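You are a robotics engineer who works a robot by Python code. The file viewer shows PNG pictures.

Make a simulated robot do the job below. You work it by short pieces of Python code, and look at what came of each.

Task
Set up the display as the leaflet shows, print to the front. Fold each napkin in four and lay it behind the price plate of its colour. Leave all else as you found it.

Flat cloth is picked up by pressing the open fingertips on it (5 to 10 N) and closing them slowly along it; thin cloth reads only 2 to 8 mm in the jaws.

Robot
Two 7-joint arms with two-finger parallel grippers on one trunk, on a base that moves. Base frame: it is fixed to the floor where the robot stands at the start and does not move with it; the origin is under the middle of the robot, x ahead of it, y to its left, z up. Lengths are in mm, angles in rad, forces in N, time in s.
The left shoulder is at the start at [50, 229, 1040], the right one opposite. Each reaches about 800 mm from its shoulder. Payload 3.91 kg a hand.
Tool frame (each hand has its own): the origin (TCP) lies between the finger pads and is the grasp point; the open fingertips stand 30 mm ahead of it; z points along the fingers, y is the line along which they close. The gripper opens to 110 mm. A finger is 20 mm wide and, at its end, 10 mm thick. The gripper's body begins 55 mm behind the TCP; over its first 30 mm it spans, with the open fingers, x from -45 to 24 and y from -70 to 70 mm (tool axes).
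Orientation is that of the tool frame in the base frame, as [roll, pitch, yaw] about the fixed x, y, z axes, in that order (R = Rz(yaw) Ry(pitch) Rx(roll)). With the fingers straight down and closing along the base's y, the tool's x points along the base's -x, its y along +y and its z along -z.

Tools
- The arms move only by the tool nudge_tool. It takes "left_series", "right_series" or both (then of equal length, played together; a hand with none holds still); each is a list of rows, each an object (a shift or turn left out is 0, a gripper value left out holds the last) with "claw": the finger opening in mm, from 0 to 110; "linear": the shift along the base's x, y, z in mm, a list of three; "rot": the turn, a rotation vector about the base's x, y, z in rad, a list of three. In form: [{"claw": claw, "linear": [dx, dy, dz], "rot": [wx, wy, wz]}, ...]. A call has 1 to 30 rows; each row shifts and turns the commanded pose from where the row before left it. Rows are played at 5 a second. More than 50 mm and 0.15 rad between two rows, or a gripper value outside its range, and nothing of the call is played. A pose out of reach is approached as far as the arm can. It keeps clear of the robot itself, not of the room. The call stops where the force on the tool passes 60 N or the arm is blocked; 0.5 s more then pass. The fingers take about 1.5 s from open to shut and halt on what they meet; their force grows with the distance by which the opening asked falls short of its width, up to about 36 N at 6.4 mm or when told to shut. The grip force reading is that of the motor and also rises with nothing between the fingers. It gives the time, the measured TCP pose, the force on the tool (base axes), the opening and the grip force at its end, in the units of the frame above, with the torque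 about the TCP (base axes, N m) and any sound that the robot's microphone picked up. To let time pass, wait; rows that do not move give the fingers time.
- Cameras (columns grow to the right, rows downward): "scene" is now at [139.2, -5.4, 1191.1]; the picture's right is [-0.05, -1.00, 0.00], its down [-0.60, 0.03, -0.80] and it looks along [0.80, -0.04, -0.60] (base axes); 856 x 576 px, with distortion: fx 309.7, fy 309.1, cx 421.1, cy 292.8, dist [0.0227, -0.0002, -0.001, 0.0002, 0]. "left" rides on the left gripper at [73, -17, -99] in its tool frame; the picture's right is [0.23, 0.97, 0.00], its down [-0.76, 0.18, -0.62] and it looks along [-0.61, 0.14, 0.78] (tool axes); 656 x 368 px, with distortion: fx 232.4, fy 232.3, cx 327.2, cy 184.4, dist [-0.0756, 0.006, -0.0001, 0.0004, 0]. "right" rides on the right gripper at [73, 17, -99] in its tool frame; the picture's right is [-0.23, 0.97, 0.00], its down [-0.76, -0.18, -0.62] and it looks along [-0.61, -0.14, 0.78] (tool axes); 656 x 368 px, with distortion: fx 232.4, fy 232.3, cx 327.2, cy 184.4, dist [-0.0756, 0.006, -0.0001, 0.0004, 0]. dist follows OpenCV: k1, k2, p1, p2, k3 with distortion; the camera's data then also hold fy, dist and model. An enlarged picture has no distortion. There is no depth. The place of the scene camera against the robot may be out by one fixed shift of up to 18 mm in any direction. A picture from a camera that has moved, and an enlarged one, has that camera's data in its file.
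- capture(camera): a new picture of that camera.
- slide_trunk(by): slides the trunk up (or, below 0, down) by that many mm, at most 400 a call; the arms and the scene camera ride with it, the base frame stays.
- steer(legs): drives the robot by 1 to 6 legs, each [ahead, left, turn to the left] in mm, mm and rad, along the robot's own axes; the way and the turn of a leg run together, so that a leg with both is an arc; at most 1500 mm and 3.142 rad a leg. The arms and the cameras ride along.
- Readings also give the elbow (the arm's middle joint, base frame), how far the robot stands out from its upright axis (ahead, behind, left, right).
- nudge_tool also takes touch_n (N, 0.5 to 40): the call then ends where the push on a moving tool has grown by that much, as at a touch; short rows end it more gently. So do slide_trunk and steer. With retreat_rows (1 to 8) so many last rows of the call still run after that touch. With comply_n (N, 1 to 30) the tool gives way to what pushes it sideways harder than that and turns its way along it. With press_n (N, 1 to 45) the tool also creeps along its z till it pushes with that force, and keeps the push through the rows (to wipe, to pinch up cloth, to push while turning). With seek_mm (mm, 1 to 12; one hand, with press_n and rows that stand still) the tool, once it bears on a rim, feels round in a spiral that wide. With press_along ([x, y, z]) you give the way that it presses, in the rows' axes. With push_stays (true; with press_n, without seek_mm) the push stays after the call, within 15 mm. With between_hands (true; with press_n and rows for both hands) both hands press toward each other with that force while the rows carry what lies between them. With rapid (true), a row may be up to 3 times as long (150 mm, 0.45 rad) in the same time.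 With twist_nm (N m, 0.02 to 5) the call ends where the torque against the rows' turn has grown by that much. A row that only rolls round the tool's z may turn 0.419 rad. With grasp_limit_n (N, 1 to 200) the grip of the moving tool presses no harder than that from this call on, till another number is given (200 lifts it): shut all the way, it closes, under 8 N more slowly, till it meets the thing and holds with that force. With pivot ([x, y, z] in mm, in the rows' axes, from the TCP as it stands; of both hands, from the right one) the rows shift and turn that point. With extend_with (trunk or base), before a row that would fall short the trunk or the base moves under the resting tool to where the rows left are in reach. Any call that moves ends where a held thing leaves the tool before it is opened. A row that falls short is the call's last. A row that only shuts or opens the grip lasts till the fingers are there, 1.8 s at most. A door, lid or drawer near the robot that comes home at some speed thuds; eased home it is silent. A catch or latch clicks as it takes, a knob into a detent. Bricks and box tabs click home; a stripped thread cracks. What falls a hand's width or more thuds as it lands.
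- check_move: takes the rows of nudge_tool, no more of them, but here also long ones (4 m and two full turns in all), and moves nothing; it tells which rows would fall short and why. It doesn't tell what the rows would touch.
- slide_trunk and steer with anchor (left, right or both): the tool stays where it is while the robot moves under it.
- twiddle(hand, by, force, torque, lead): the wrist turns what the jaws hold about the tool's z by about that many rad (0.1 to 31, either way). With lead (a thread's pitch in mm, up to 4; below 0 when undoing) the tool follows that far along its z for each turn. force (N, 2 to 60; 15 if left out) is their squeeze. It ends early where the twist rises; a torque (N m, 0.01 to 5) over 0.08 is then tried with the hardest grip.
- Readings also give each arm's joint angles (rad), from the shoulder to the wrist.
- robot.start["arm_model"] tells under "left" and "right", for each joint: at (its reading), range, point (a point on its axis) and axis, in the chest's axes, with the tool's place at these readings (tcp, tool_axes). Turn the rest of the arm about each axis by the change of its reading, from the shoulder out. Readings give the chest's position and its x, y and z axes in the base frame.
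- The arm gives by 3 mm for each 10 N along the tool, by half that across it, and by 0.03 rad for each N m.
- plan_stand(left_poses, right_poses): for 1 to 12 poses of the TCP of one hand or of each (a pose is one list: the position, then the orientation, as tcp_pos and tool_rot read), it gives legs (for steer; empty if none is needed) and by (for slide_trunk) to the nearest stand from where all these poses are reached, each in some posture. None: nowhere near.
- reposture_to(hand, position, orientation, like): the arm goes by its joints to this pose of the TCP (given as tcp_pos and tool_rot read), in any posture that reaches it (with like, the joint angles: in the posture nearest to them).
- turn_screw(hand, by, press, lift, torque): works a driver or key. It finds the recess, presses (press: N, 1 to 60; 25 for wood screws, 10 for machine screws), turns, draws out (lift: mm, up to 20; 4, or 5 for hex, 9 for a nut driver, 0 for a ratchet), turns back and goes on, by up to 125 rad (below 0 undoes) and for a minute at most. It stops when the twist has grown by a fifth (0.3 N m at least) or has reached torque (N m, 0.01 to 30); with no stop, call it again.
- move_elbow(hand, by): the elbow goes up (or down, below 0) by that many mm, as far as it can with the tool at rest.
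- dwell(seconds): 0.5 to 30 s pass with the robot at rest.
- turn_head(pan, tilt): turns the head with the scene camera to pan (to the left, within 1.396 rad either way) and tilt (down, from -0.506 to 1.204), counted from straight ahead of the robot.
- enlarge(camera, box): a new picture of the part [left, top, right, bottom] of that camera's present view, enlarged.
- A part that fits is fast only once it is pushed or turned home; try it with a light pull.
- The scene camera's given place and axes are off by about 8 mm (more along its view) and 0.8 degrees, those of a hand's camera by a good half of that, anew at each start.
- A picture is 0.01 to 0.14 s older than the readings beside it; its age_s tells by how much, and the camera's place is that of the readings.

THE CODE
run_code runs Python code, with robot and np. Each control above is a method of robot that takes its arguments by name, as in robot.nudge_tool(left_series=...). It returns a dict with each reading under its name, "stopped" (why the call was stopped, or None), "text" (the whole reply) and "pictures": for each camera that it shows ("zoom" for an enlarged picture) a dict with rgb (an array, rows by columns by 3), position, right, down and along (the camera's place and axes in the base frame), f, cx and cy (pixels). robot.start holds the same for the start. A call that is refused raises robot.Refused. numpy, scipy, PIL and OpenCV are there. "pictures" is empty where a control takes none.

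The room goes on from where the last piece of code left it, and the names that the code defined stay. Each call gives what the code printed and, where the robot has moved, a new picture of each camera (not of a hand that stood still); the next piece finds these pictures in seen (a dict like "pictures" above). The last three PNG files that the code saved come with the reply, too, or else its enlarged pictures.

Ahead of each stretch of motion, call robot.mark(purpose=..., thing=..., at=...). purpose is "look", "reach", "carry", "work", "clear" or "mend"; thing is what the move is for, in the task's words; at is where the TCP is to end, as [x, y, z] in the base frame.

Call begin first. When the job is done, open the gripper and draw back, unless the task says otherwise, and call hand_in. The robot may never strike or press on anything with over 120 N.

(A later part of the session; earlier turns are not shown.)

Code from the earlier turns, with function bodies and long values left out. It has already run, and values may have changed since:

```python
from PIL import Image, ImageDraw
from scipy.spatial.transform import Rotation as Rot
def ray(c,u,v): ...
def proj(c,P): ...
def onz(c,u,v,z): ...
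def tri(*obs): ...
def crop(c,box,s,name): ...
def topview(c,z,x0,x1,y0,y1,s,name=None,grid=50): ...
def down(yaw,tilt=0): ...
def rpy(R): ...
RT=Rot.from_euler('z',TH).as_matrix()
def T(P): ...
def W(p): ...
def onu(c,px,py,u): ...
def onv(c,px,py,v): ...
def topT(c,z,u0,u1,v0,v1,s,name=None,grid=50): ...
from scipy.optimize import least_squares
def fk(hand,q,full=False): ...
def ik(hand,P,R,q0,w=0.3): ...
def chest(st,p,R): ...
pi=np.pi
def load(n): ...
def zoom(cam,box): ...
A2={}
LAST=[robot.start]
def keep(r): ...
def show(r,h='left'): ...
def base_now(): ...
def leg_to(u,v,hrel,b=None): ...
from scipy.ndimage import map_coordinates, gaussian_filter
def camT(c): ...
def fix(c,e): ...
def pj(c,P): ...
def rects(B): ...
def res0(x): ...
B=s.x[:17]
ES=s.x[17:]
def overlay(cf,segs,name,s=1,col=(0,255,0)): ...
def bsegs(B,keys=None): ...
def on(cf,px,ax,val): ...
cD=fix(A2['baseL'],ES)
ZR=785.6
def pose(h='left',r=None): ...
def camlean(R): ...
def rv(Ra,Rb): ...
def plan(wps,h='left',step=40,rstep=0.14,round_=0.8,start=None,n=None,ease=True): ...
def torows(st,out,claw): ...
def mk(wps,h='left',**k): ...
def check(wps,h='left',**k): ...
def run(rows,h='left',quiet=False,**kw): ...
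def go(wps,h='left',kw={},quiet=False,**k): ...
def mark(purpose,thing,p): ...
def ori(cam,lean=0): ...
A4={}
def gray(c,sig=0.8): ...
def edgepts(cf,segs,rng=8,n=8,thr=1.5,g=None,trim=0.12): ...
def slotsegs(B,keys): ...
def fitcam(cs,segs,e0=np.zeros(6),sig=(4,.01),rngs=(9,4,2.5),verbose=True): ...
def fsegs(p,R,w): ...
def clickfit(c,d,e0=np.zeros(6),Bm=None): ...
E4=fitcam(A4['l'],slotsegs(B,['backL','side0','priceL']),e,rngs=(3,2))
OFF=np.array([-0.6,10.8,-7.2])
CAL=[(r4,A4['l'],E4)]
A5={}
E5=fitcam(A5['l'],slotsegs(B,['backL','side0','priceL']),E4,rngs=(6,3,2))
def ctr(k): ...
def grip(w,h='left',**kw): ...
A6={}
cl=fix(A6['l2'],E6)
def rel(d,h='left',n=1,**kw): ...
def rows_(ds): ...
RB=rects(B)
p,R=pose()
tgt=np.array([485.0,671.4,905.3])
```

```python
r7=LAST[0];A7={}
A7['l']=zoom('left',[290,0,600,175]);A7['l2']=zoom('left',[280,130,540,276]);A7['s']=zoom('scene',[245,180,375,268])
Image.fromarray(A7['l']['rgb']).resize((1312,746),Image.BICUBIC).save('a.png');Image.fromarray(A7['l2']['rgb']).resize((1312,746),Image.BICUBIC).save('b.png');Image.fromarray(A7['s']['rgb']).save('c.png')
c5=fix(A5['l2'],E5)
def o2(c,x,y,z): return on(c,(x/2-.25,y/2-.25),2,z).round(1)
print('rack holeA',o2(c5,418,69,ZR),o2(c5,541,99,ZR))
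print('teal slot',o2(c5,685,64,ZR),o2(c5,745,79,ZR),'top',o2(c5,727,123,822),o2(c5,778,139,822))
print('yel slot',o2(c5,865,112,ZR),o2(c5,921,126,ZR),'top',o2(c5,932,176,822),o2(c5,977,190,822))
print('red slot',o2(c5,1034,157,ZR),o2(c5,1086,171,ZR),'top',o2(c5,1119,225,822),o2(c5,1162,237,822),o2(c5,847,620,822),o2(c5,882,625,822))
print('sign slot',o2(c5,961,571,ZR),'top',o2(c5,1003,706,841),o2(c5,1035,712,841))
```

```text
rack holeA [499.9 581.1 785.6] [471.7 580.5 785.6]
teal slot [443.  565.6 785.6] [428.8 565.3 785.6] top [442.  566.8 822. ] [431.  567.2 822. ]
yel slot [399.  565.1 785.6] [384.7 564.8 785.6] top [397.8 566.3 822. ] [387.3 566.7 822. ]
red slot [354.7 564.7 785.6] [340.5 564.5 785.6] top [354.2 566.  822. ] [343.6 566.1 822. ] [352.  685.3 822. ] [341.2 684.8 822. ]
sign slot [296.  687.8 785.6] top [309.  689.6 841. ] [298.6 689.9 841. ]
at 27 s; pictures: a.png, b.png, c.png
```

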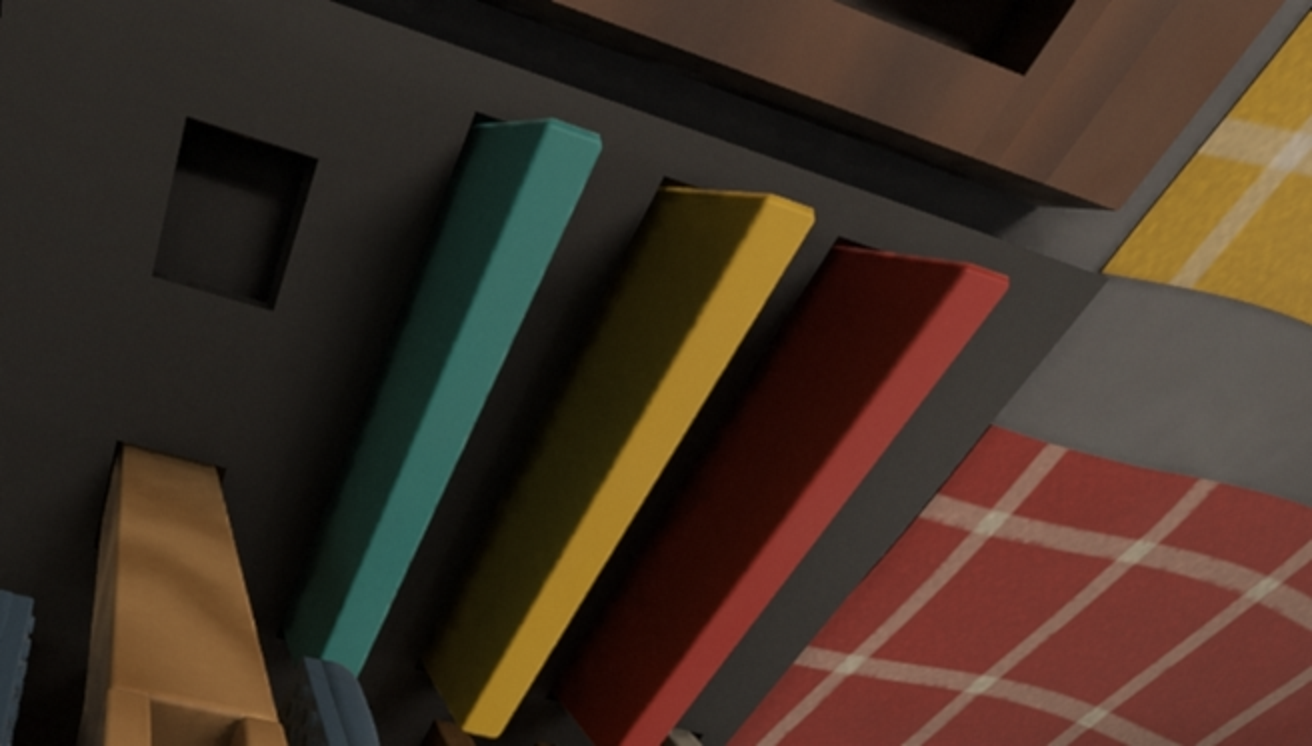

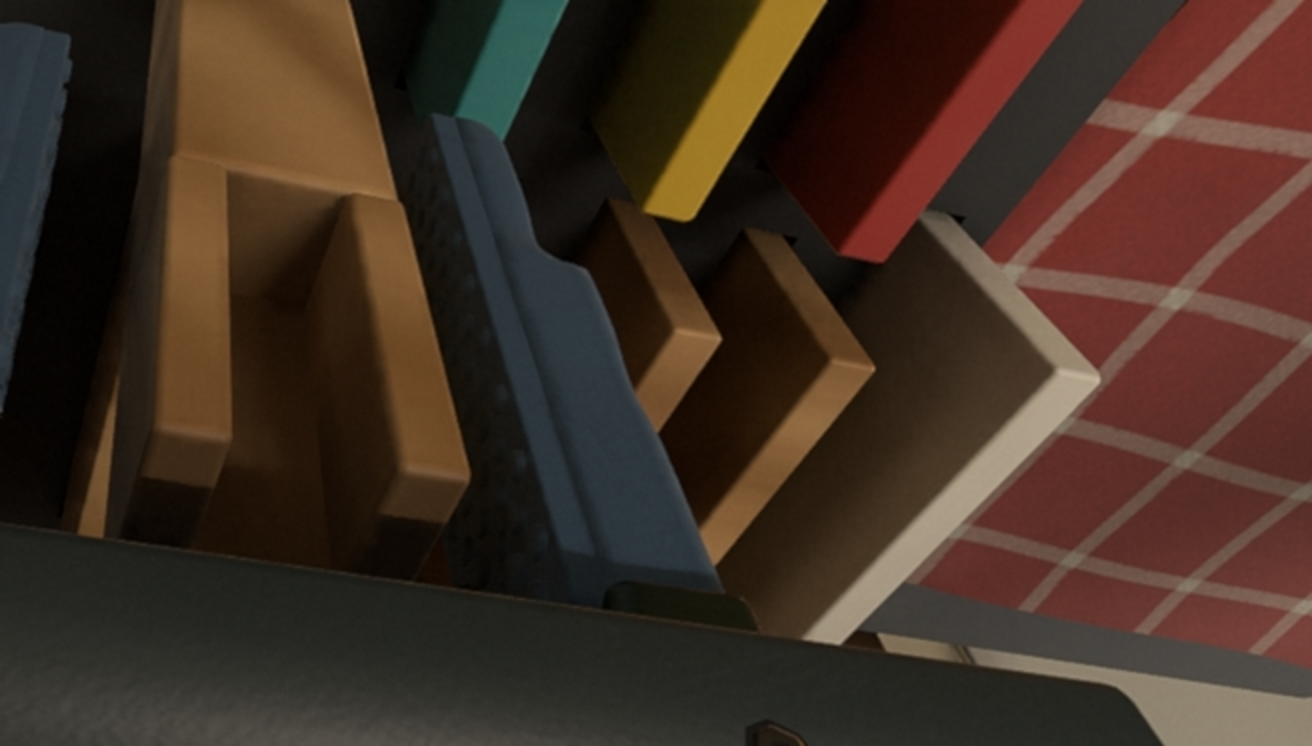

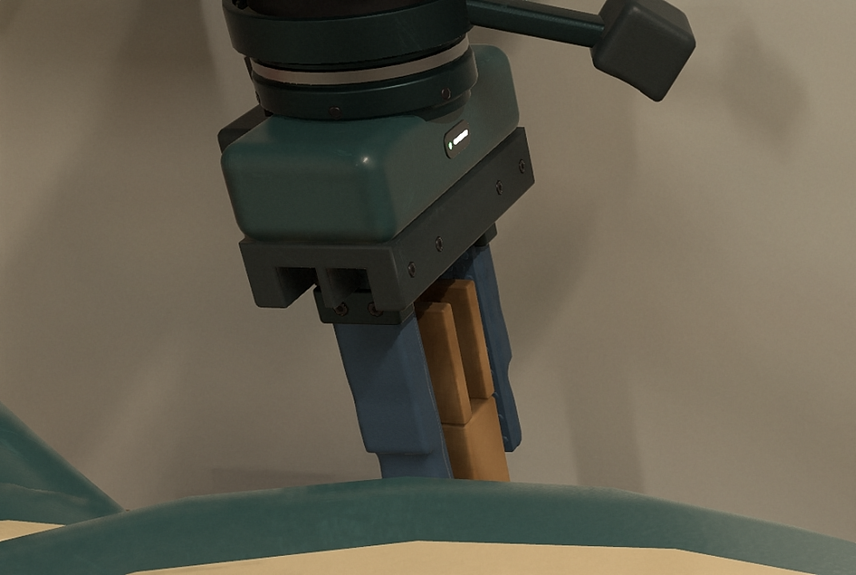

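```python
p,R=pose();P_pick=p.copy()
h=ctr('holeR');tgt=np.array([h[0],h[1],0])+OFF*[1,1,0]+[0,0,p[2]+24]
zc=p[2]+42
wp=[([480,590,zc],None),([430,500,zc],ori(-1.0)),([420,360,zc],ori(0)),([445,245,zc],ori(1.0)),(tgt,ori(pi/2))]
check([(p+[0,0,28],None)]+wp,step=45)
r=grip(0)
mark('carry','second post',tgt-[0,0,24])
r=go([(pose()[0]+[0,0,28],None)],step=15)
if not r['stopped']: r=go(wp,step=35)
```

```text
27 rows every row is in reach
t 27.7 stopped None | T [484.6 670.  897.2] rot [3.138, -0.002, -1.698] F [-1.4 -0.1  0.2] M [ 0.02  0.18 -0.03] w 25.4 g 35.7
   q [1.182, 2.1, -1.384, 1.084, -1.326, 1.531, -1.477] elbow [ 185.  677. 1095.] chest [-227.8  373.2 1039.1]
   > left joints allow a turn about the tool's z of: [1.396, -5.411]
t 28.7 stopped None | T [484.5 670.4 925.4] rot [-3.14, -0.002, -1.697] F [ 0.   0.  -0.8] M [0. 0. 0.] w 25.4 g 36.2
   q [1.134, 2.11, -1.288, 1.07, -1.33, 1.588, -1.478] elbow [ 184.  676. 1105.] chest [-227.6  373.2 1039.1]
   > left joints allow a turn about the tool's z of: [1.396, -5.411]
t 34.6 stopped None | T [508.1 202.4 921.2] rot [3.14, 0.003, 1.442] F [-0.3 -0.2 -0.4] M [ 0.02 -0.03 -0.01] w 25.4 g 36.0
   q [1.351, 1.033, -0.827, 0.922, -2.016, 1.923, 2.429] elbow [ 307.  405. 1015.] chest [-227.6  373.2 1039.3]
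   > left joints allow a turn about the tool's z of: [5.411, -0.524]
at 35 s; pictures: scene, left
```

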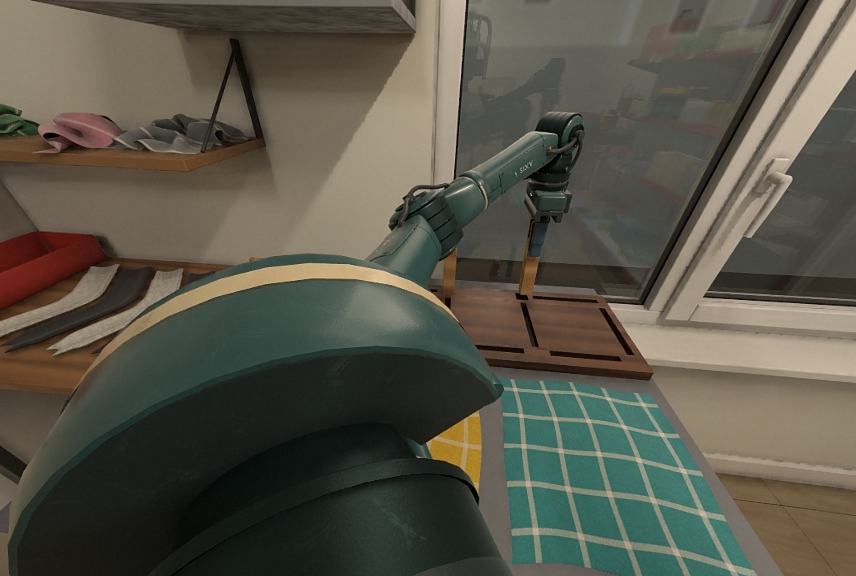

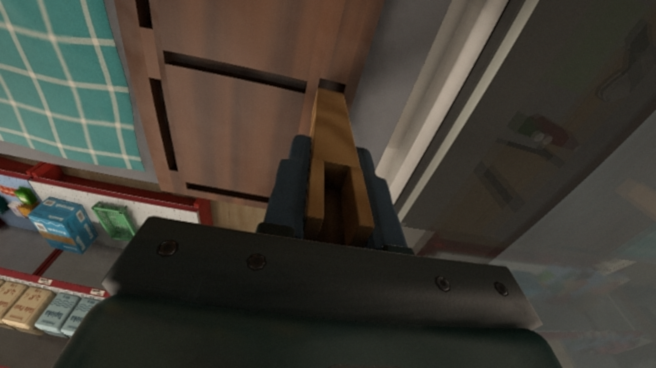

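```python
def e_from_shift(c,sh,rot):
    Rm=camT(c)[1];return np.r_[Rm.T@np.array(sh,float),Rm.T@np.array(rot,float)/1000]
def rep(c,e): print('cam shift in T',fix(c,e)['position']-camT(c)[0],'rot',camT(c)[1]@e[3:]*1000)
def gridinit(c,segs,e0,span=12,st=1.5):
    "coarse search of the camera's level shift on edge strength"
    g=gray(c,1.5);gy,gx=np.gradient(g);best=None;Rm=camT(c)[1];cf0=fix(c,e0)
    P=[];Q=[]
    for a,b,d in segs:
        L=np.linalg.norm(b-a);n=np.cross(b-a,[0,0,1.]);n/=np.linalg.norm(n)
        if n@((a+b)/2-d)<0:n=-n
        for t in np.linspace(.15,.85,6): P.append(a+(b-a)*t);Q.append(a+(b-a)*t+n*1.5)
    P=np.array(P);Q=np.array(Q);I=2*P-Q
    ok=((P-cf0['position'])@cf0['along'])>40;P,Q,I=P[ok],Q[ok],I[ok]
    for du in np.arange(-span,span+.1,st):
        for dv in np.arange(-span,span+.1,st):
            s=np.array([du,dv,0]);a=pj(cf0,Q-s);b=pj(cf0,I-s)
            m=(a[:,0]>0)&(a[:,0]<g.shape[1]-1)&(a[:,1]>0)&(a[:,1]<g.shape[0]-1)
            v=np.clip(map_coordinates(g,a[m][:,::-1].T,order=1,mode='nearest')-map_coordinates(g,b[m][:,::-1].T,order=1,mode='nearest'),-15,15).sum()
            if best is None or v>best[0]: best=(v,s)
    return e0+np.r_[Rm.T@best[1],0,0,0]
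r8=LAST[0];A8={}
A8['l']=zoom('left',[110,0,450,205]);A8['l2']=zoom('left',[275,58,385,120]);A8['s']=zoom('scene',[465,235,605,330])
sg=slotsegs(B,['side2','side3','priceM','priceR'])
e=gridinit(A8['l'],sg,e_from_shift(A8['l'],[0,-8,5],[0,0,12]))
E8=fitcam(A8['l'],sg,e,rngs=(7,4,2),sig=(5,.015));rep(A8['l'],E8);CAL.append((r8,A8['l'],E8))
overlay(fix(A8['l'],E8),bsegs(B),'a.png',2)
overlay(fix(A8['l2'],E8),bsegs(B),'b.png',2);overlay(fix(A8['s'],ES),bsegs(B),'c.png')
```

```text
fit n 66 med res px 0.13142679789600126 e [-3.47  7.32 -0.17] [-19.59  -1.89 -12.41]
cam shift in T [-2.08 -6.26  4.71] rot [-21.23   4.41   8.44]
at 35 s; pictures: a.png, b.png, c.png
```

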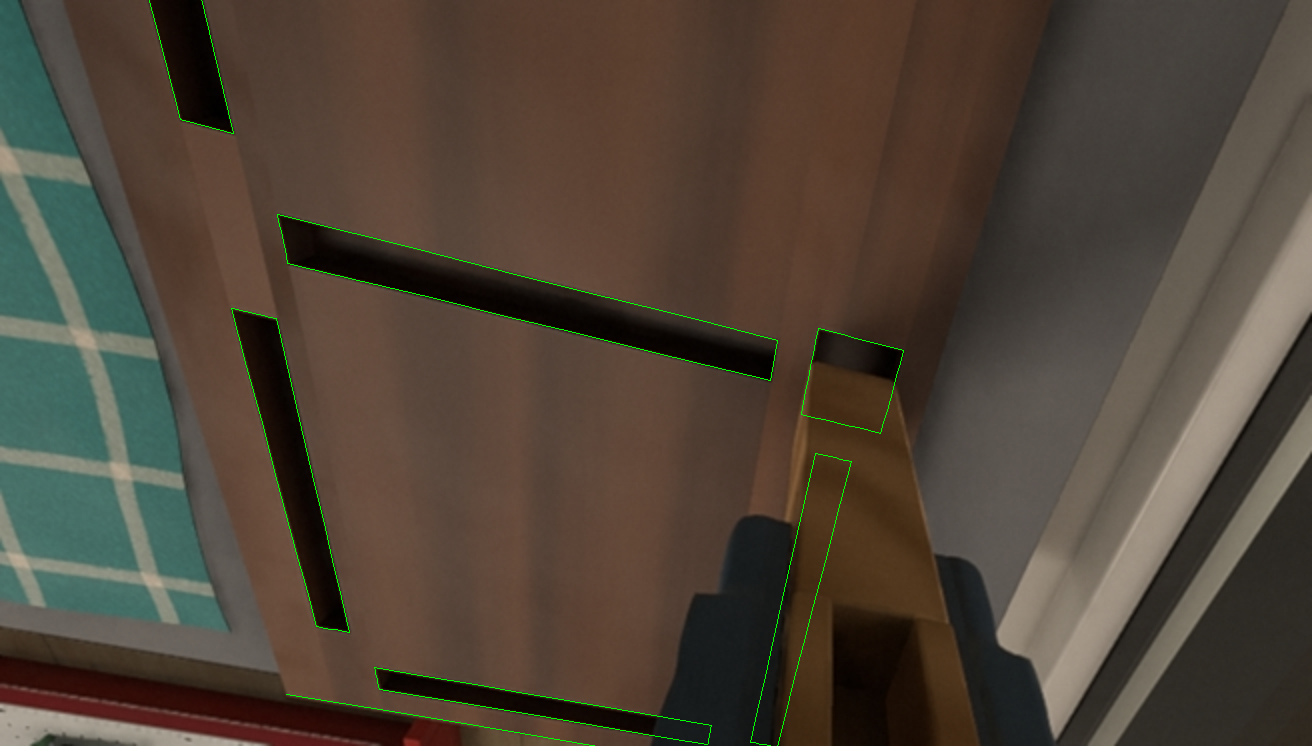

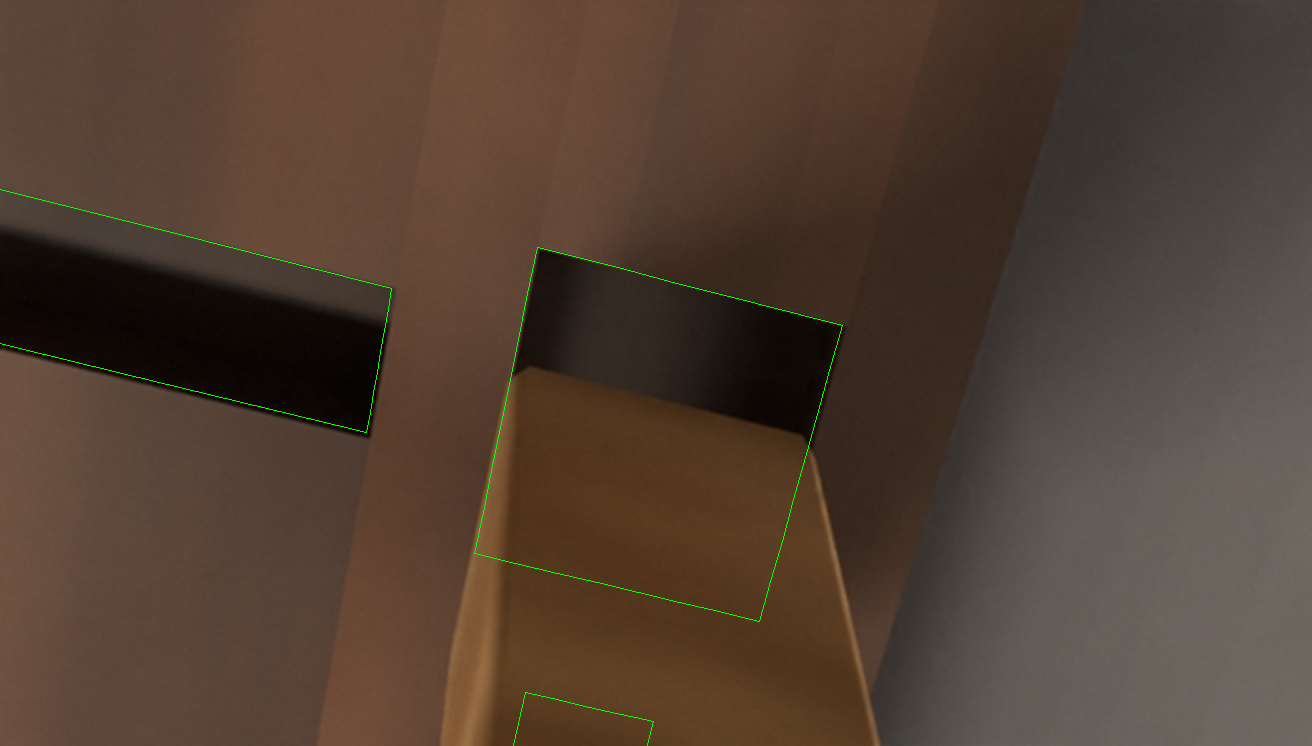

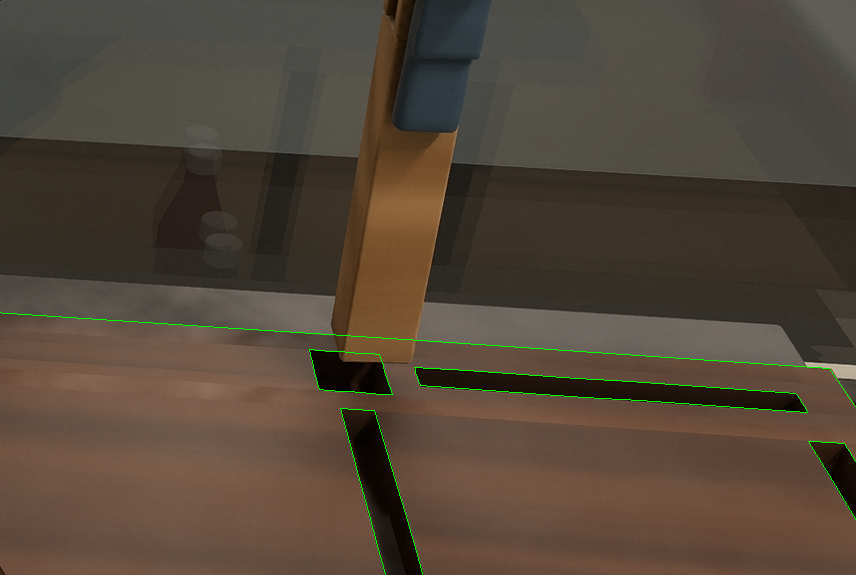

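```python
cl=fix(A8['l2'],E8);cs=fix(A8['s'],ES)
P,e=tri((cl,518/2,363/2),(cs,343,360));print(P,e,rects(B)['holeR'])
print(on(cl,(811/2,437/2),2,P[2]),on(cs,(343,360),2,P[2]),on(cs,(412,363),2,P[2]))
print('upper right edge',on(cs,(457,134),0,P[0]),on(cs,(412,358),0,P[0]))
cs6=fix(A6['s'],ES);print('post A was',on(cs6,(416,100),0,492.9),on(cs6,(390,364),0,492.9))
cf=fix(A8['l'],E8);print('seam',tri((cs,403,37),(cf,806/2,599/2)))
```

```text
[494.47 199.7  799.61] [0.4, 0.4] {'FL': array([494.4 , 205.38, 785.57]), 'FR': array([494.66, 178.58, 785.57]), 'BR': array([521.47, 178.84, 785.57]), 'BL': array([521.21, 205.64, 785.57])}
[519.36 200.25 799.61] [494.61 199.29 799.61] [495.96 173.98 799.61]
upper right edge [494.47 179.14 895.65] [494.47 174.9  802.81]
post A was [492.9  347.73 910.19] [492.9  348.94 800.3 ]
seam (array([497.36, 203.95, 928.57]), [0.5, 0.5])
at 35 s; pictures: none, as the robot has not moved
```

```python
def row(d=(0,0,0),w=(0,0,0),claw=None):
    r=dict(linear=[float(x) for x in RT@np.array(d,float)],rot=[float(x) for x in RT@np.array(w,float)])
    if claw is not None: r['claw']=float(claw)
    return r
r=run([row([0,0,-2],[.02,-.004,0]),row([0,-0.1,-3],[.02,-.004,0])]+rows_([[0,0,-4],[0,0,-4],[0,0,-4],[0,0,-4],[0,0,-3],[0,0,-3],[0,0,-3],[0,0,-3],[0,0,-2]]),touch_n=7)
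print(pose()[0][2]-P_pick[2])
z=zoom('scene',[465,235,605,330])
```

```text
t 37.3 stopped stopped in row 11 (left hand): the force on the tool changed by as much as was asked; the commanded pose now lies on the row's line, as far along as the tool got | T [507.6 202.6 893.9] rot [3.133, -0.033, 1.443] F [0.3 0.2 2.5] M [ 0.02 -0.09  0.  ] w 25.4 g 35.5
   q [1.293, 1.033, -0.843, 0.932, -2.019, 1.883, 2.442] elbow [ 306.  406. 1005.] chest [-227.9  373.2 1039.2]
   > left joints allow a turn about the tool's z of: [5.411, -0.524]
   > stopped in row 11 (left hand): the force on the tool changed by as much as was asked; the commanded pose now lies on the row's line, as far along as the tool got
-3.5
at 37 s; pictures: scene, left, 098_zoom.png
```

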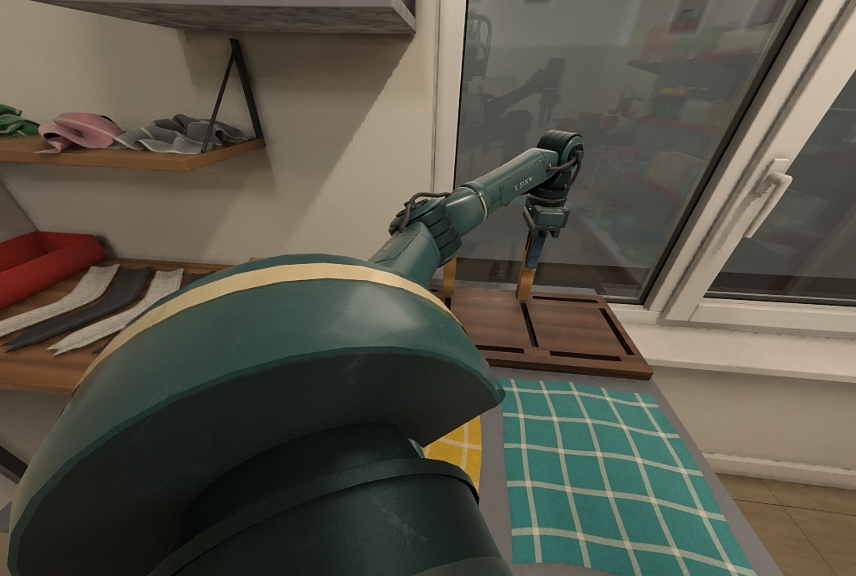

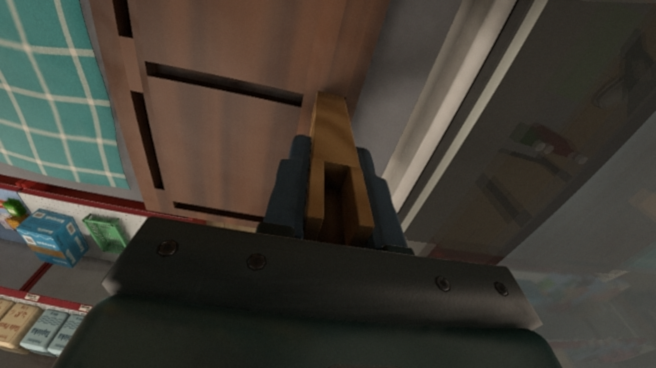

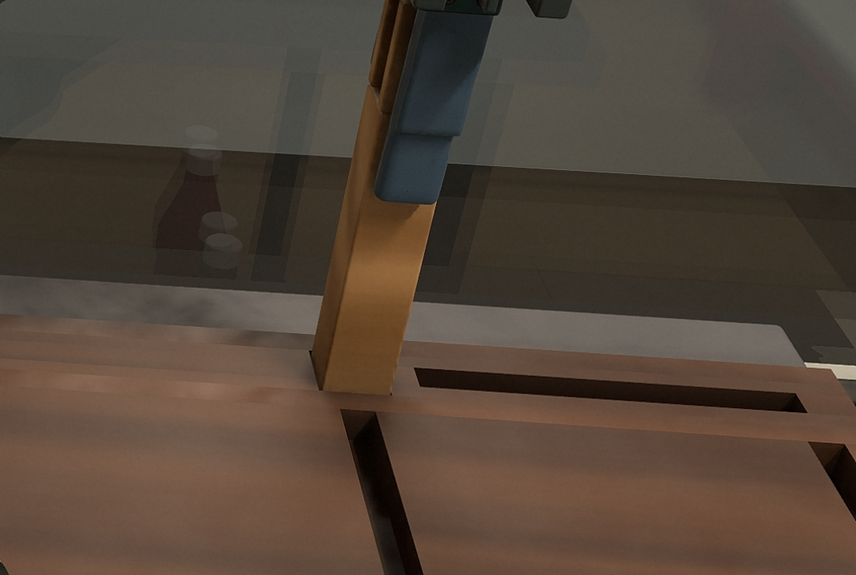

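```python
zs=zoom('scene',[130,100,290,208]);zw=zoom('scene',[490,110,640,260])
c=fix(zw,ES);r=LAST[0]
def armpts(q,r=None,h='left'):
    r=r or LAST[0];Rc=np.array(r['chest axes']).T;P,R,pts=fk(h,q,True)
    return np.array([T(Rc@x+r['chest position']) for x in np.vstack([pts,P])])
pts=armpts(r['left_joint angles']);print(pts,pose()[0]);print(pj(c,pts-OFF),(pts-OFF-c['position'])@c['along'],c['f'])
Image.fromarray(load('006_zoom')['rgb']).save('a.png');Image.fromarray(zs['rgb']).save('b.png');Image.fromarray(zw['rgb']).save('c.png')
```

```text
[[ -58.97  405.45 1039.24]
 [  -1.94  435.38 1039.26]
 [  90.04  431.9  1026.19]
 [ 305.4   406.17 1005.03]
 [ 380.01  345.78 1024.98]
 [ 505.66  196.27 1083.99]
 [ 506.22  198.06 1029.01]
 [ 507.52  202.55  894.09]] [507.64 202.62 893.9 ]
[[-426.44 1634.53]
 [-500.8  1125.56]
 [-312.24  796.31]
 [ -95.96  480.74]
 [  71.2   368.37]
 [ 411.96  164.77]
 [ 377.65  288.02]
 [ 307.39  539.85]] [121.5  170.94 253.54 440.07 484.81 541.64 573.26 650.8 ] 1195.8
at 37 s; pictures: a.png, b.png, c.png
```

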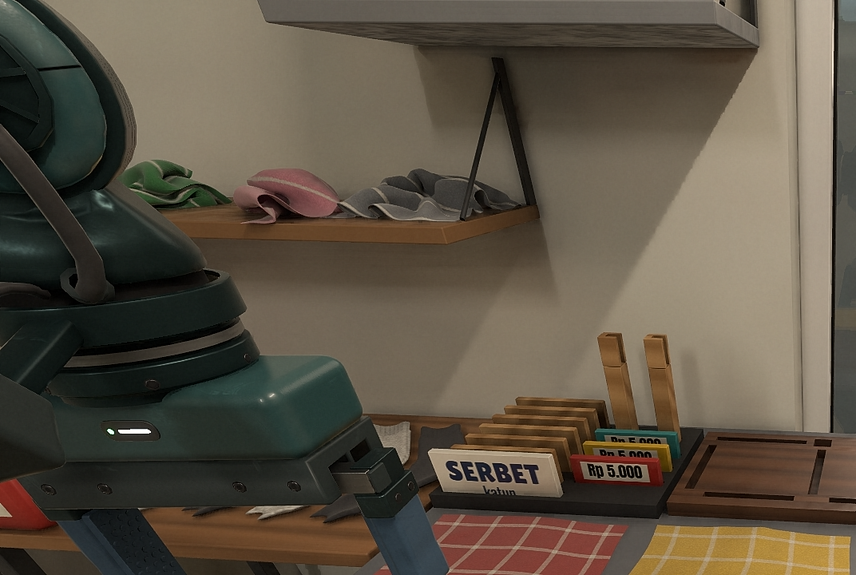

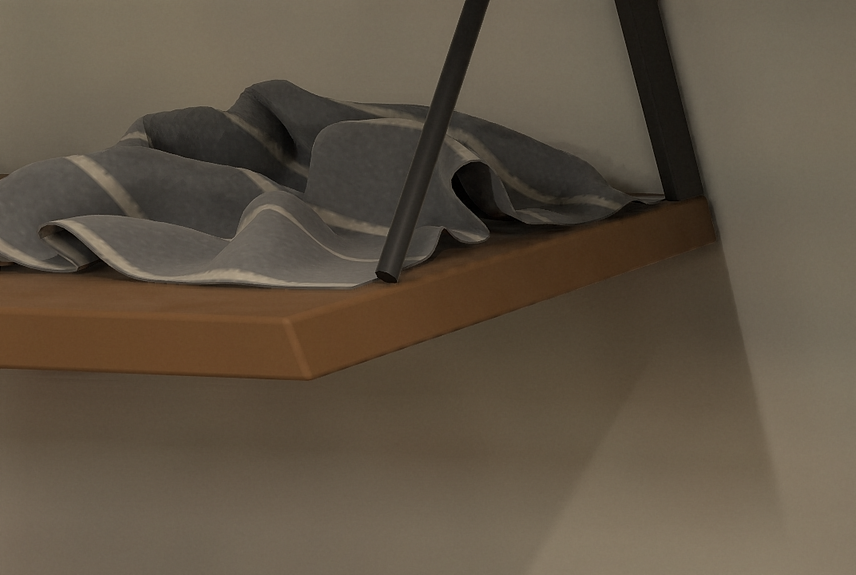

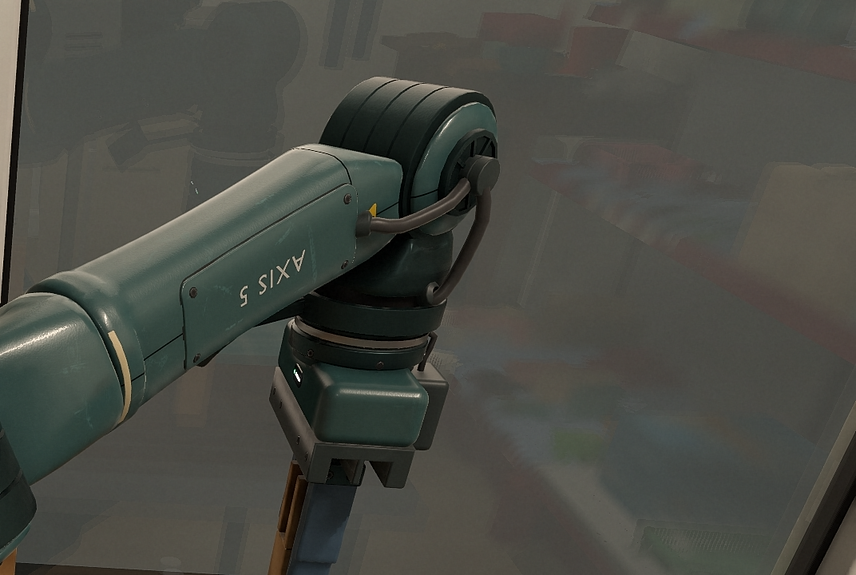

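```python
c6=fix(load('006_zoom'),ES);cz=fix(zs,ES)
print('FR bottom',tri((c6,447,243),(cz,309,379)),'FR top',tri((c6,443,226),(cz,287,319)),'BR bottom',tri((c6,540,217),(cz,718,241)))
def simarm(poses,h='left',q0=None,r=None):
    r=r or LAST[0];q=np.array(r[h+'_joint angles'] if q0 is None else q0);Rc=np.array(r['chest axes']).T;out=[]
    for p,R,*_ in poses:
        q,e=ik(h,Rc.T@(W(p)-r['chest position']),Rc.T@RT@R,q,w=1.0);out.append((q,e,armpts(q,r,h)))
    return out
BOX={'wood':([350,767,1070],[620,1500,1100]),'grey':([340,445,1255],[620,1100,1500]),'wall':([610,-500,0],[900,1500,2000])}
def clear(pts):
    out={}
    for k,(lo,hi) in BOX.items():
        best=1e9
        for a,b,rad in [(1,3,50),(3,5,40),(5,7,45)]:
            P=np.linspace(pts[a],pts[b],12)-OFF;d=np.linalg.norm(np.maximum(0,np.maximum(lo-P,P-hi)),axis=1).min()-rad;best=min(best,d)
        out[k]=round(best)
    return out
for n,p,R in [('sign',[303,780,830],ori(-pi/2,.15)),('sign up',[303,780,860],ori(-pi/2,.15)),('sign v',[303,780,830],ori(-pi/2,0)),('sign v up',[303,780,860],ori(-pi/2,0)),('w0',[340,788,815],ori(-pi/2,.0)),('w0up',[340,788,835],ori(-pi/2,.0)),('w5',[518,788,815],ori(-pi/2,.0)),('w5up',[518,788,835],ori(-pi/2,.0)),('w5',[518,788,815],ori(-pi/2,.2)),('w5up',[518,788,835],ori(-pi/2,.2)),('signP',[507,288,1005],ori(-pi/2,0)),('signP',[507,288,1005],ori(-pi/2,.15))]:
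    (q,e,pts),=simarm([(p,R)],q0=r7['left_joint angles']);print(n,q,round(e,1),clear(pts),pts[3].round(),pts[5].round())
```

```text
FR bottom (array([ 363.6 ,  776.57, 1070.28]), [0.5, 0.5]) FR top (array([ 359.19,  772.13, 1087.88]), [0.4, 0.4]) BR bottom (array([ 601.72,  780.38, 1069.66]), [0.7, 0.7])
sign [ 0.74  2.54 -1.94  1.67 -0.93  0.78 -1.7 ] 0.0 {'wood': 24, 'grey': 154, 'wall': 261} [  89.  676. 1214.] [ 303.  752. 1018.]
sign up [ 0.53  2.54 -1.94  1.67 -0.63  0.73 -1.9 ] 0.0 {'wood': 10, 'grey': 126, 'wall': 261} [ 108.  639. 1247.] [ 303.  752. 1048.]
sign v [ 0.81  2.54 -1.98  1.57 -0.73  0.87 -1.91] 0.0 {'wood': 18, 'grey': 159, 'wall': 261} [  83.  686. 1202.] [ 303.  780. 1020.]
sign v up [ 0.63  2.54 -1.98  1.57 -0.49  0.86 -2.06] 0.0 {'wood': 3, 'grey': 132, 'wall': 261} [  98.  657. 1232.] [ 303.  780. 1050.]
w0 [ 1.32  2.54 -1.8   1.4  -1.29  1.24 -1.68] 0.0 {'wood': 14, 'grey': 191, 'wall': 224} [  58.  735. 1096.] [ 340.  788. 1005.]
w0up [ 1.2   2.54 -1.79  1.41 -1.18  1.21 -1.71] 0.0 {'wood': -6, 'grey': 170, 'wall': 224} [  62.  728. 1123.] [ 340.  788. 1025.]
w5 [ 1.83  1.75 -1.97  0.13 -1.44  1.46 -2.09] 13.0 {'wood': 12, 'grey': 191, 'wall': 54} [ 255.  610. 1022.] [ 503.  778. 1005.]
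w5up [ 1.63  1.75 -1.84  0.13 -1.37  1.49 -2.09] 12.4 {'wood': -7, 'grey': 178, 'wall': 54} [ 255.  610. 1032.] [ 504.  778. 1025.]
w5 [ 1.57  1.76 -2.02  0.3  -1.33  1.37 -1.94] 0.1 {'wood': 23, 'grey': 184, 'wall': 46} [ 251.  615. 1031.] [ 518.  750. 1001.]
w5up [ 1.39  1.78 -1.83  0.33 -1.34  1.4  -1.93] 0.1 {'wood': 5, 'grey': 172, 'wall': 46} [ 249.  619. 1042.] [ 518.  750. 1021.]
signP [ 1.91  1.26 -1.48  1.02 -1.71  1.98 -0.74] 0.0 {'wood': 255, 'grey': 93, 'wall': 57} [ 303.  476. 1079.] [ 507.  288. 1195.]
signP [ 2.11  1.18 -1.86  0.95 -1.64  1.98 -0.76] 0.0 {'wood': 272, 'grey': 89, 'wall': 57} [ 301.  460. 1105.] [ 507.  260. 1193.]
at 37 s; pictures: none, as the robot has not moved
```

```python
BOX={'wood':([360,775,1070],[620,1500,1090]),'grey':([340,445,1255],[620,1100,1500]),'wall':([603,-500,0],[900,1500,2000])}
def ptfit(c,prs,e0,sig=(5,.008)):
    def f(x):
        cf=fix(c,x);return np.r_[np.concatenate([pj(cf,P)[0]-px for P,px in prs]),(x[:3]-e0[:3])/sig[0],(x[3:]-e0[3:])/sig[1]]
    s=least_squares(f,e0,x_scale=[1,1,1,.005,.005,.005]);print('pt rms',np.std(s.fun).round(2));rep(c,s.x);return s.x
h2=lambda x,y:np.array([x/2-.25,y/2-.25])
E7=ptfit(A7['l'],[([499.9,581.1,ZR],h2(187,117)),([471.7,580.5,ZR],h2(318,159)),([443,565.6,ZR],h2(476,112)),([399,565.1,ZR],h2(665,177)),([354.7,564.7,ZR],h2(837,237)),(RB['side0']['FL'],h2(1025,74))],E5)
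c7=fix(A7['l2'],E7)
print('sign slot',o2(c7,967,217,ZR),'top',o2(c7,1058,369,841),o2(c7,1101,380,841),o2(c7,803,637,841),o2(c7,842,643,841))
print('w0 slot',o2(c7,745,227,ZR),o2(c7,798,239,ZR),'top',o2(c7,833,357,828),o2(c7,874,370,828))
print('w1 slot',o2(c7,607,196,ZR),'top',o2(c7,676,330,828),o2(c7,721,339,828))
c4=fix(A4['l2'],E4)
print('w5 slot',o2(c4,108,566,ZR),o2(c4,155,573,ZR),'w3',o2(c4,514,625,ZR))
RERR=Rot.from_rotvec([-.015,.010,.005]).as_matrix()
def oc(cam,lean=0): return RERR.T@ori(cam,lean)
p,R=pose()
wp=[(p+[0,0,62],None,50),([440,330,965],oc(0.6)),([350,560,930],oc(-.8)),([302,740,890],oc(-pi/2),34),([302,779,830],None)]
check(wp,step=45,rstep=.149)
```

```text
pt rms 0.31
cam shift in T [ 8.06 -9.68  2.6 ] rot [-11.36  16.94  15.35]
sign slot [295.5 687.7 785.6] top [308.7 689.4 841. ] [298.  689.9 841. ] [307.  782.8 841. ] [295.8 782.8 841. ]
w0 slot [346.4 703.3 785.6] [331.8 703.4 785.6] top [342.2 706.3 828. ] [331.3 707.6 828. ]
w1 slot [383.2 703.1 785.6] top [378.8 707.4 828. ] [368.3 707.4 828. ]
w5 slot [526.6 705.4 785.6] [513.2 705.2 785.6] w3 [405.4 703.4 785.6]
26 rows left hand would fall short: row 22, 23, 24, 25, 26 (row 22: joint 2, 6 at its end (1 is at the shoulder); short by 13.0 mm and 0.052 rad; another posture of the arm reaches the last pose; with extend_with the robot looks for a place from which the rows are in reach)
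at 37 s; pictures: scene
```

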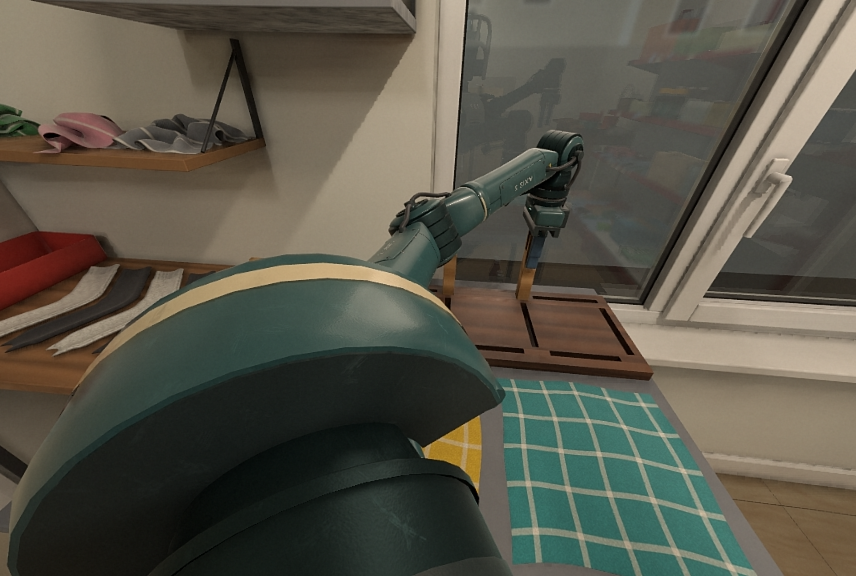

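```python
def chk(wps,h='left',start=None):
    st=start or pose(h);out=[];R=st[1]
    for w in wps:
        R=R if w[1] is None else w[1];out.append((np.array(w[0],float),R,0))
    t=robot.check_move(**{h+'_series':torows(st,out,False)})['text'];return t.split('; with extend')[0][:330]
p,R=pose()
for lean,dv in [(0.15,-10),(.25,-10),(.35,0),(.35,-15),(.5,0)]:
    wp=[(p+[0,0,62],None),([440,330,965],oc(0.6)),([350,560,930],oc(-.8,lean/2)),([302,740+dv,890],oc(-pi/2,lean)),([302,779+dv,830],None),([302,779+dv,855],None),([310,500,870],None),([420,290,990],None),([507,287+dv,1005],None),([507,287+dv,958],None)]
    print(lean,dv,chk(wp))
```

```text
0.15 -10 left hand would fall short: row 4, 5, 6, 7 (row 4: joint 2, 6 at its end (1 is at the shoulder); short by 52.0 mm and 0.209 rad; another posture of the arm reaches the last pose
0.25 -10 left hand would fall short: row 4, 5, 6, 7 (row 4: joint 2, 6 at its end (1 is at the shoulder); short by 46.0 mm and 0.192 rad; another posture of the arm reaches the last pose
0.35 0 left hand would fall short: row 4, 5, 6, 7 (row 4: joint 2, 6 at its end (1 is at the shoulder); short by 44.0 mm and 0.192 rad; another posture of the arm reaches the last pose
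0.35 -15 left hand would fall short: row 4, 5, 6, 7 (row 4: joint 2, 6 at its end (1 is at the shoulder); short by 36.0 mm and 0.175 rad; another posture of the arm reaches the last pose
0.5 0 left hand would fall short: row 4, 5, 6, 7 (row 4: joint 2, 6 at its end (1 is at the shoulder); short by 33.0 mm and 0.14 rad; another posture of the arm reaches the last pose
at 37 s; pictures: scene
```

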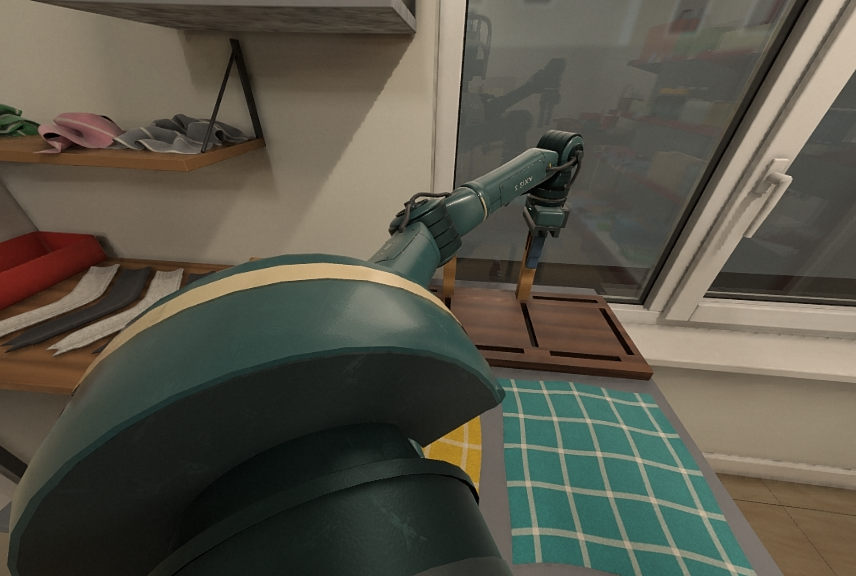

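```python
def wpose(p,R): return [float(x) for x in W(p)]+[float(x) for x in Rot.from_matrix(RT@R).as_euler('xyz')]
for ps in [[([150,900,830],oc(-pi/2,.1)),([400,400,830],oc(-pi/2))],[([100,980,830],oc(-pi/2,.1)),([400,400,830],oc(-pi/2))],[([560,775,830],oc(-pi/2,.1))],[([640,400,830],oc(-pi/2,0))],[([680,400,830],oc(-pi/2,0))],[([509,70,815],oc(-pi/2,.35))]]:
    print([p for p,_ in ps],robot.plan_stand(left_poses=[wpose(*x) for x in ps])['text'].replace('\n',' '))
print(LAST[0]['robot x, y, heading'],LAST[0]['stands out'])
```

```text
[[150, 900, 830], [400, 400, 830]] legs: [] by: 0.0
[[100, 980, 830], [400, 400, 830]] legs: [[-75.0, 0.0, 0.0]] by: 0.0
[[560, 775, 830]] legs: None by: None
[[640, 400, 830]] legs: None by: None
[[680, 400, 830]] legs: None by: None
[[509, 70, 815]] legs: [[600.0, -225.0, 0.0]] by: 0.0
[323.0, 71.4, -1.222] [540.0, 300.0, 630.0, 440.0]
at 37 s; pictures: scene
```

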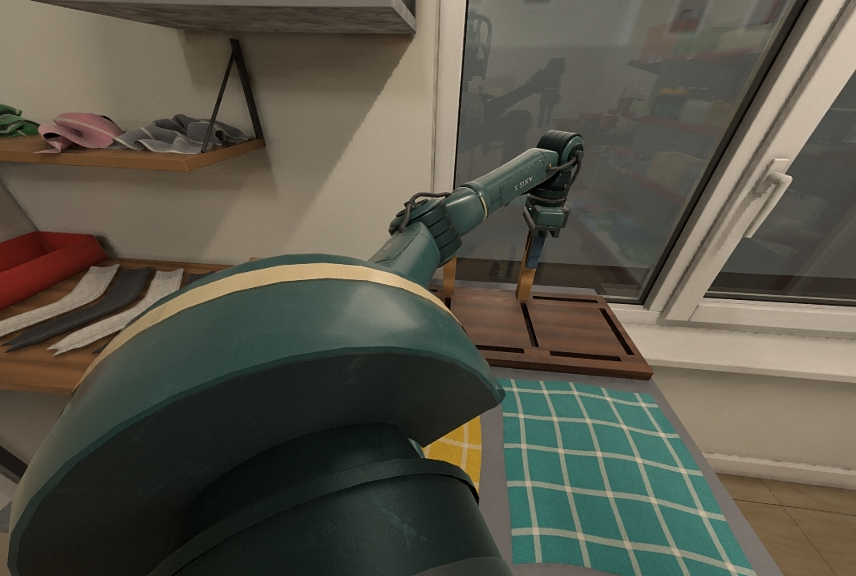

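```python
p,R=pose()
mark('clear','second post',p+[0,0,78])
r=grip(44)
r=keep(robot.slide_trunk(by=78));show(r)
mark('reach','sign',[302,779,830])
r=go([([440,300,985],oc(0.5)),([380,440,965],oc(-1.2,.05),36)],rstep=.149)
r=keep(robot.steer(legs=[[0,0,0.24]]));show(r);print(r['robot x, y, heading'])
```

```text
t 37.8 stopped None | T [507.7 202.4 892.6] rot [3.131, -0.033, 1.443] F [-0.1  0.1 -0.4] M [-0.01 -0.02  0.01] w 43.5 g 0.0
   q [1.29, 1.033, -0.843, 0.934, -2.019, 1.881, 2.443] elbow [ 306.  406. 1004.] chest [-227.7  373.2 1039.2]
   > left joints allow a turn about the tool's z of: [5.411, -0.524]
t 39.3 stopped None | T [507.9 202.2 970.6] rot [3.133, -0.033, 1.443] F [-0.2 -0.  -0.2] M [ 0.   -0.03  0.  ] w 43.5 g 0.0
   q [1.288, 1.033, -0.84, 0.934, -2.021, 1.881, 2.443] elbow [ 306.  406. 1082.] chest [-227.6  372.8 1117.2]
t 43.9 stopped None | T [379.5 440.  965.4] rot [-3.122, 0.057, -1.332] F [-0.3 -0.1 -0.2] M [ 0.01 -0.04  0.  ] w 37.6 g 0.1
   q [1.021, 2.073, -1.145, 1.916, -1.382, 1.478, -0.223] elbow [ 196.  663. 1194.] chest [-227.6  372.9 1117.5]
   > left joints allow a turn about the tool's z of: [2.793, -3.665]
t 45.2 stopped None | T [346.4 580.8 965.6] rot [-3.122, 0.058, -1.091] F [-0.4 -0.5 -0.2] M [ 0.06 -0.05 -0.01] w 37.6 g 0.0
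   q [1.023, 2.073, -1.143, 1.916, -1.382, 1.478, -0.22] elbow [ 115.  754. 1194.] chest [-227.8  372.8 1117.5]
[322.9, 74.2, -0.982]
at 45 s; pictures: scene, right, left
```

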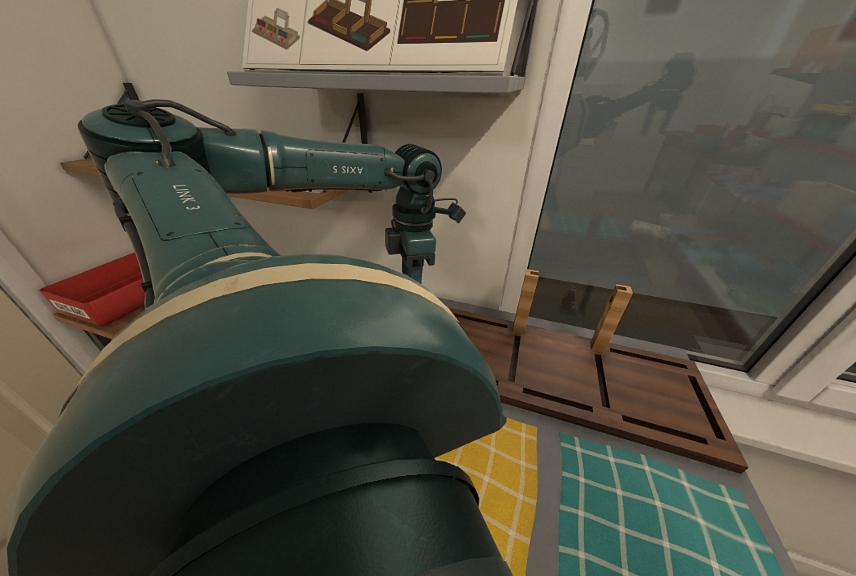

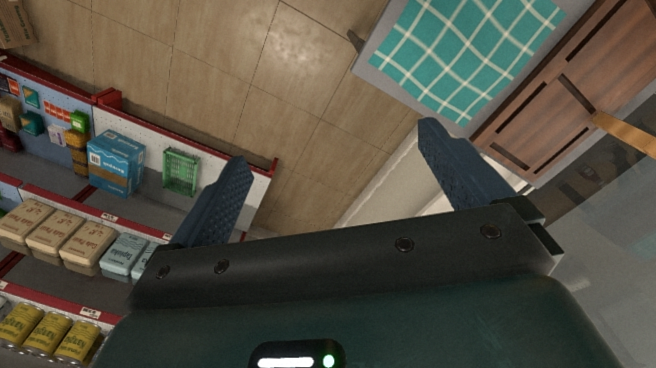

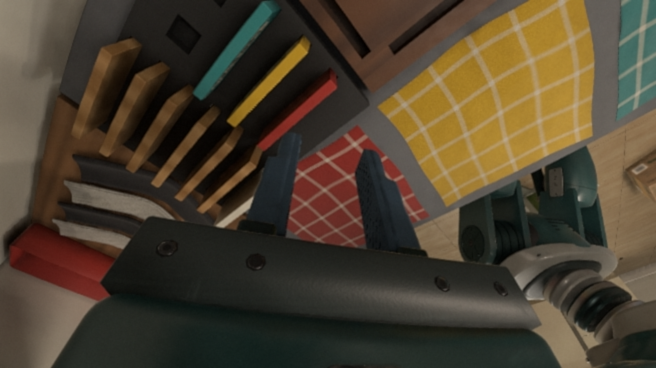

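```python
r9=LAST[0];A9={}
A9['w']=zoom('left',[55,20,335,230]);A9['b']=zoom('left',[160,0,480,180])
Image.fromarray(A9['w']['rgb']).resize((1312,746),Image.BICUBIC).save('a.png');Image.fromarray(A9['b']['rgb']).resize((1312,746),Image.BICUBIC).save('b.png')
```

```text
at 45 s; pictures: a.png, b.png
```

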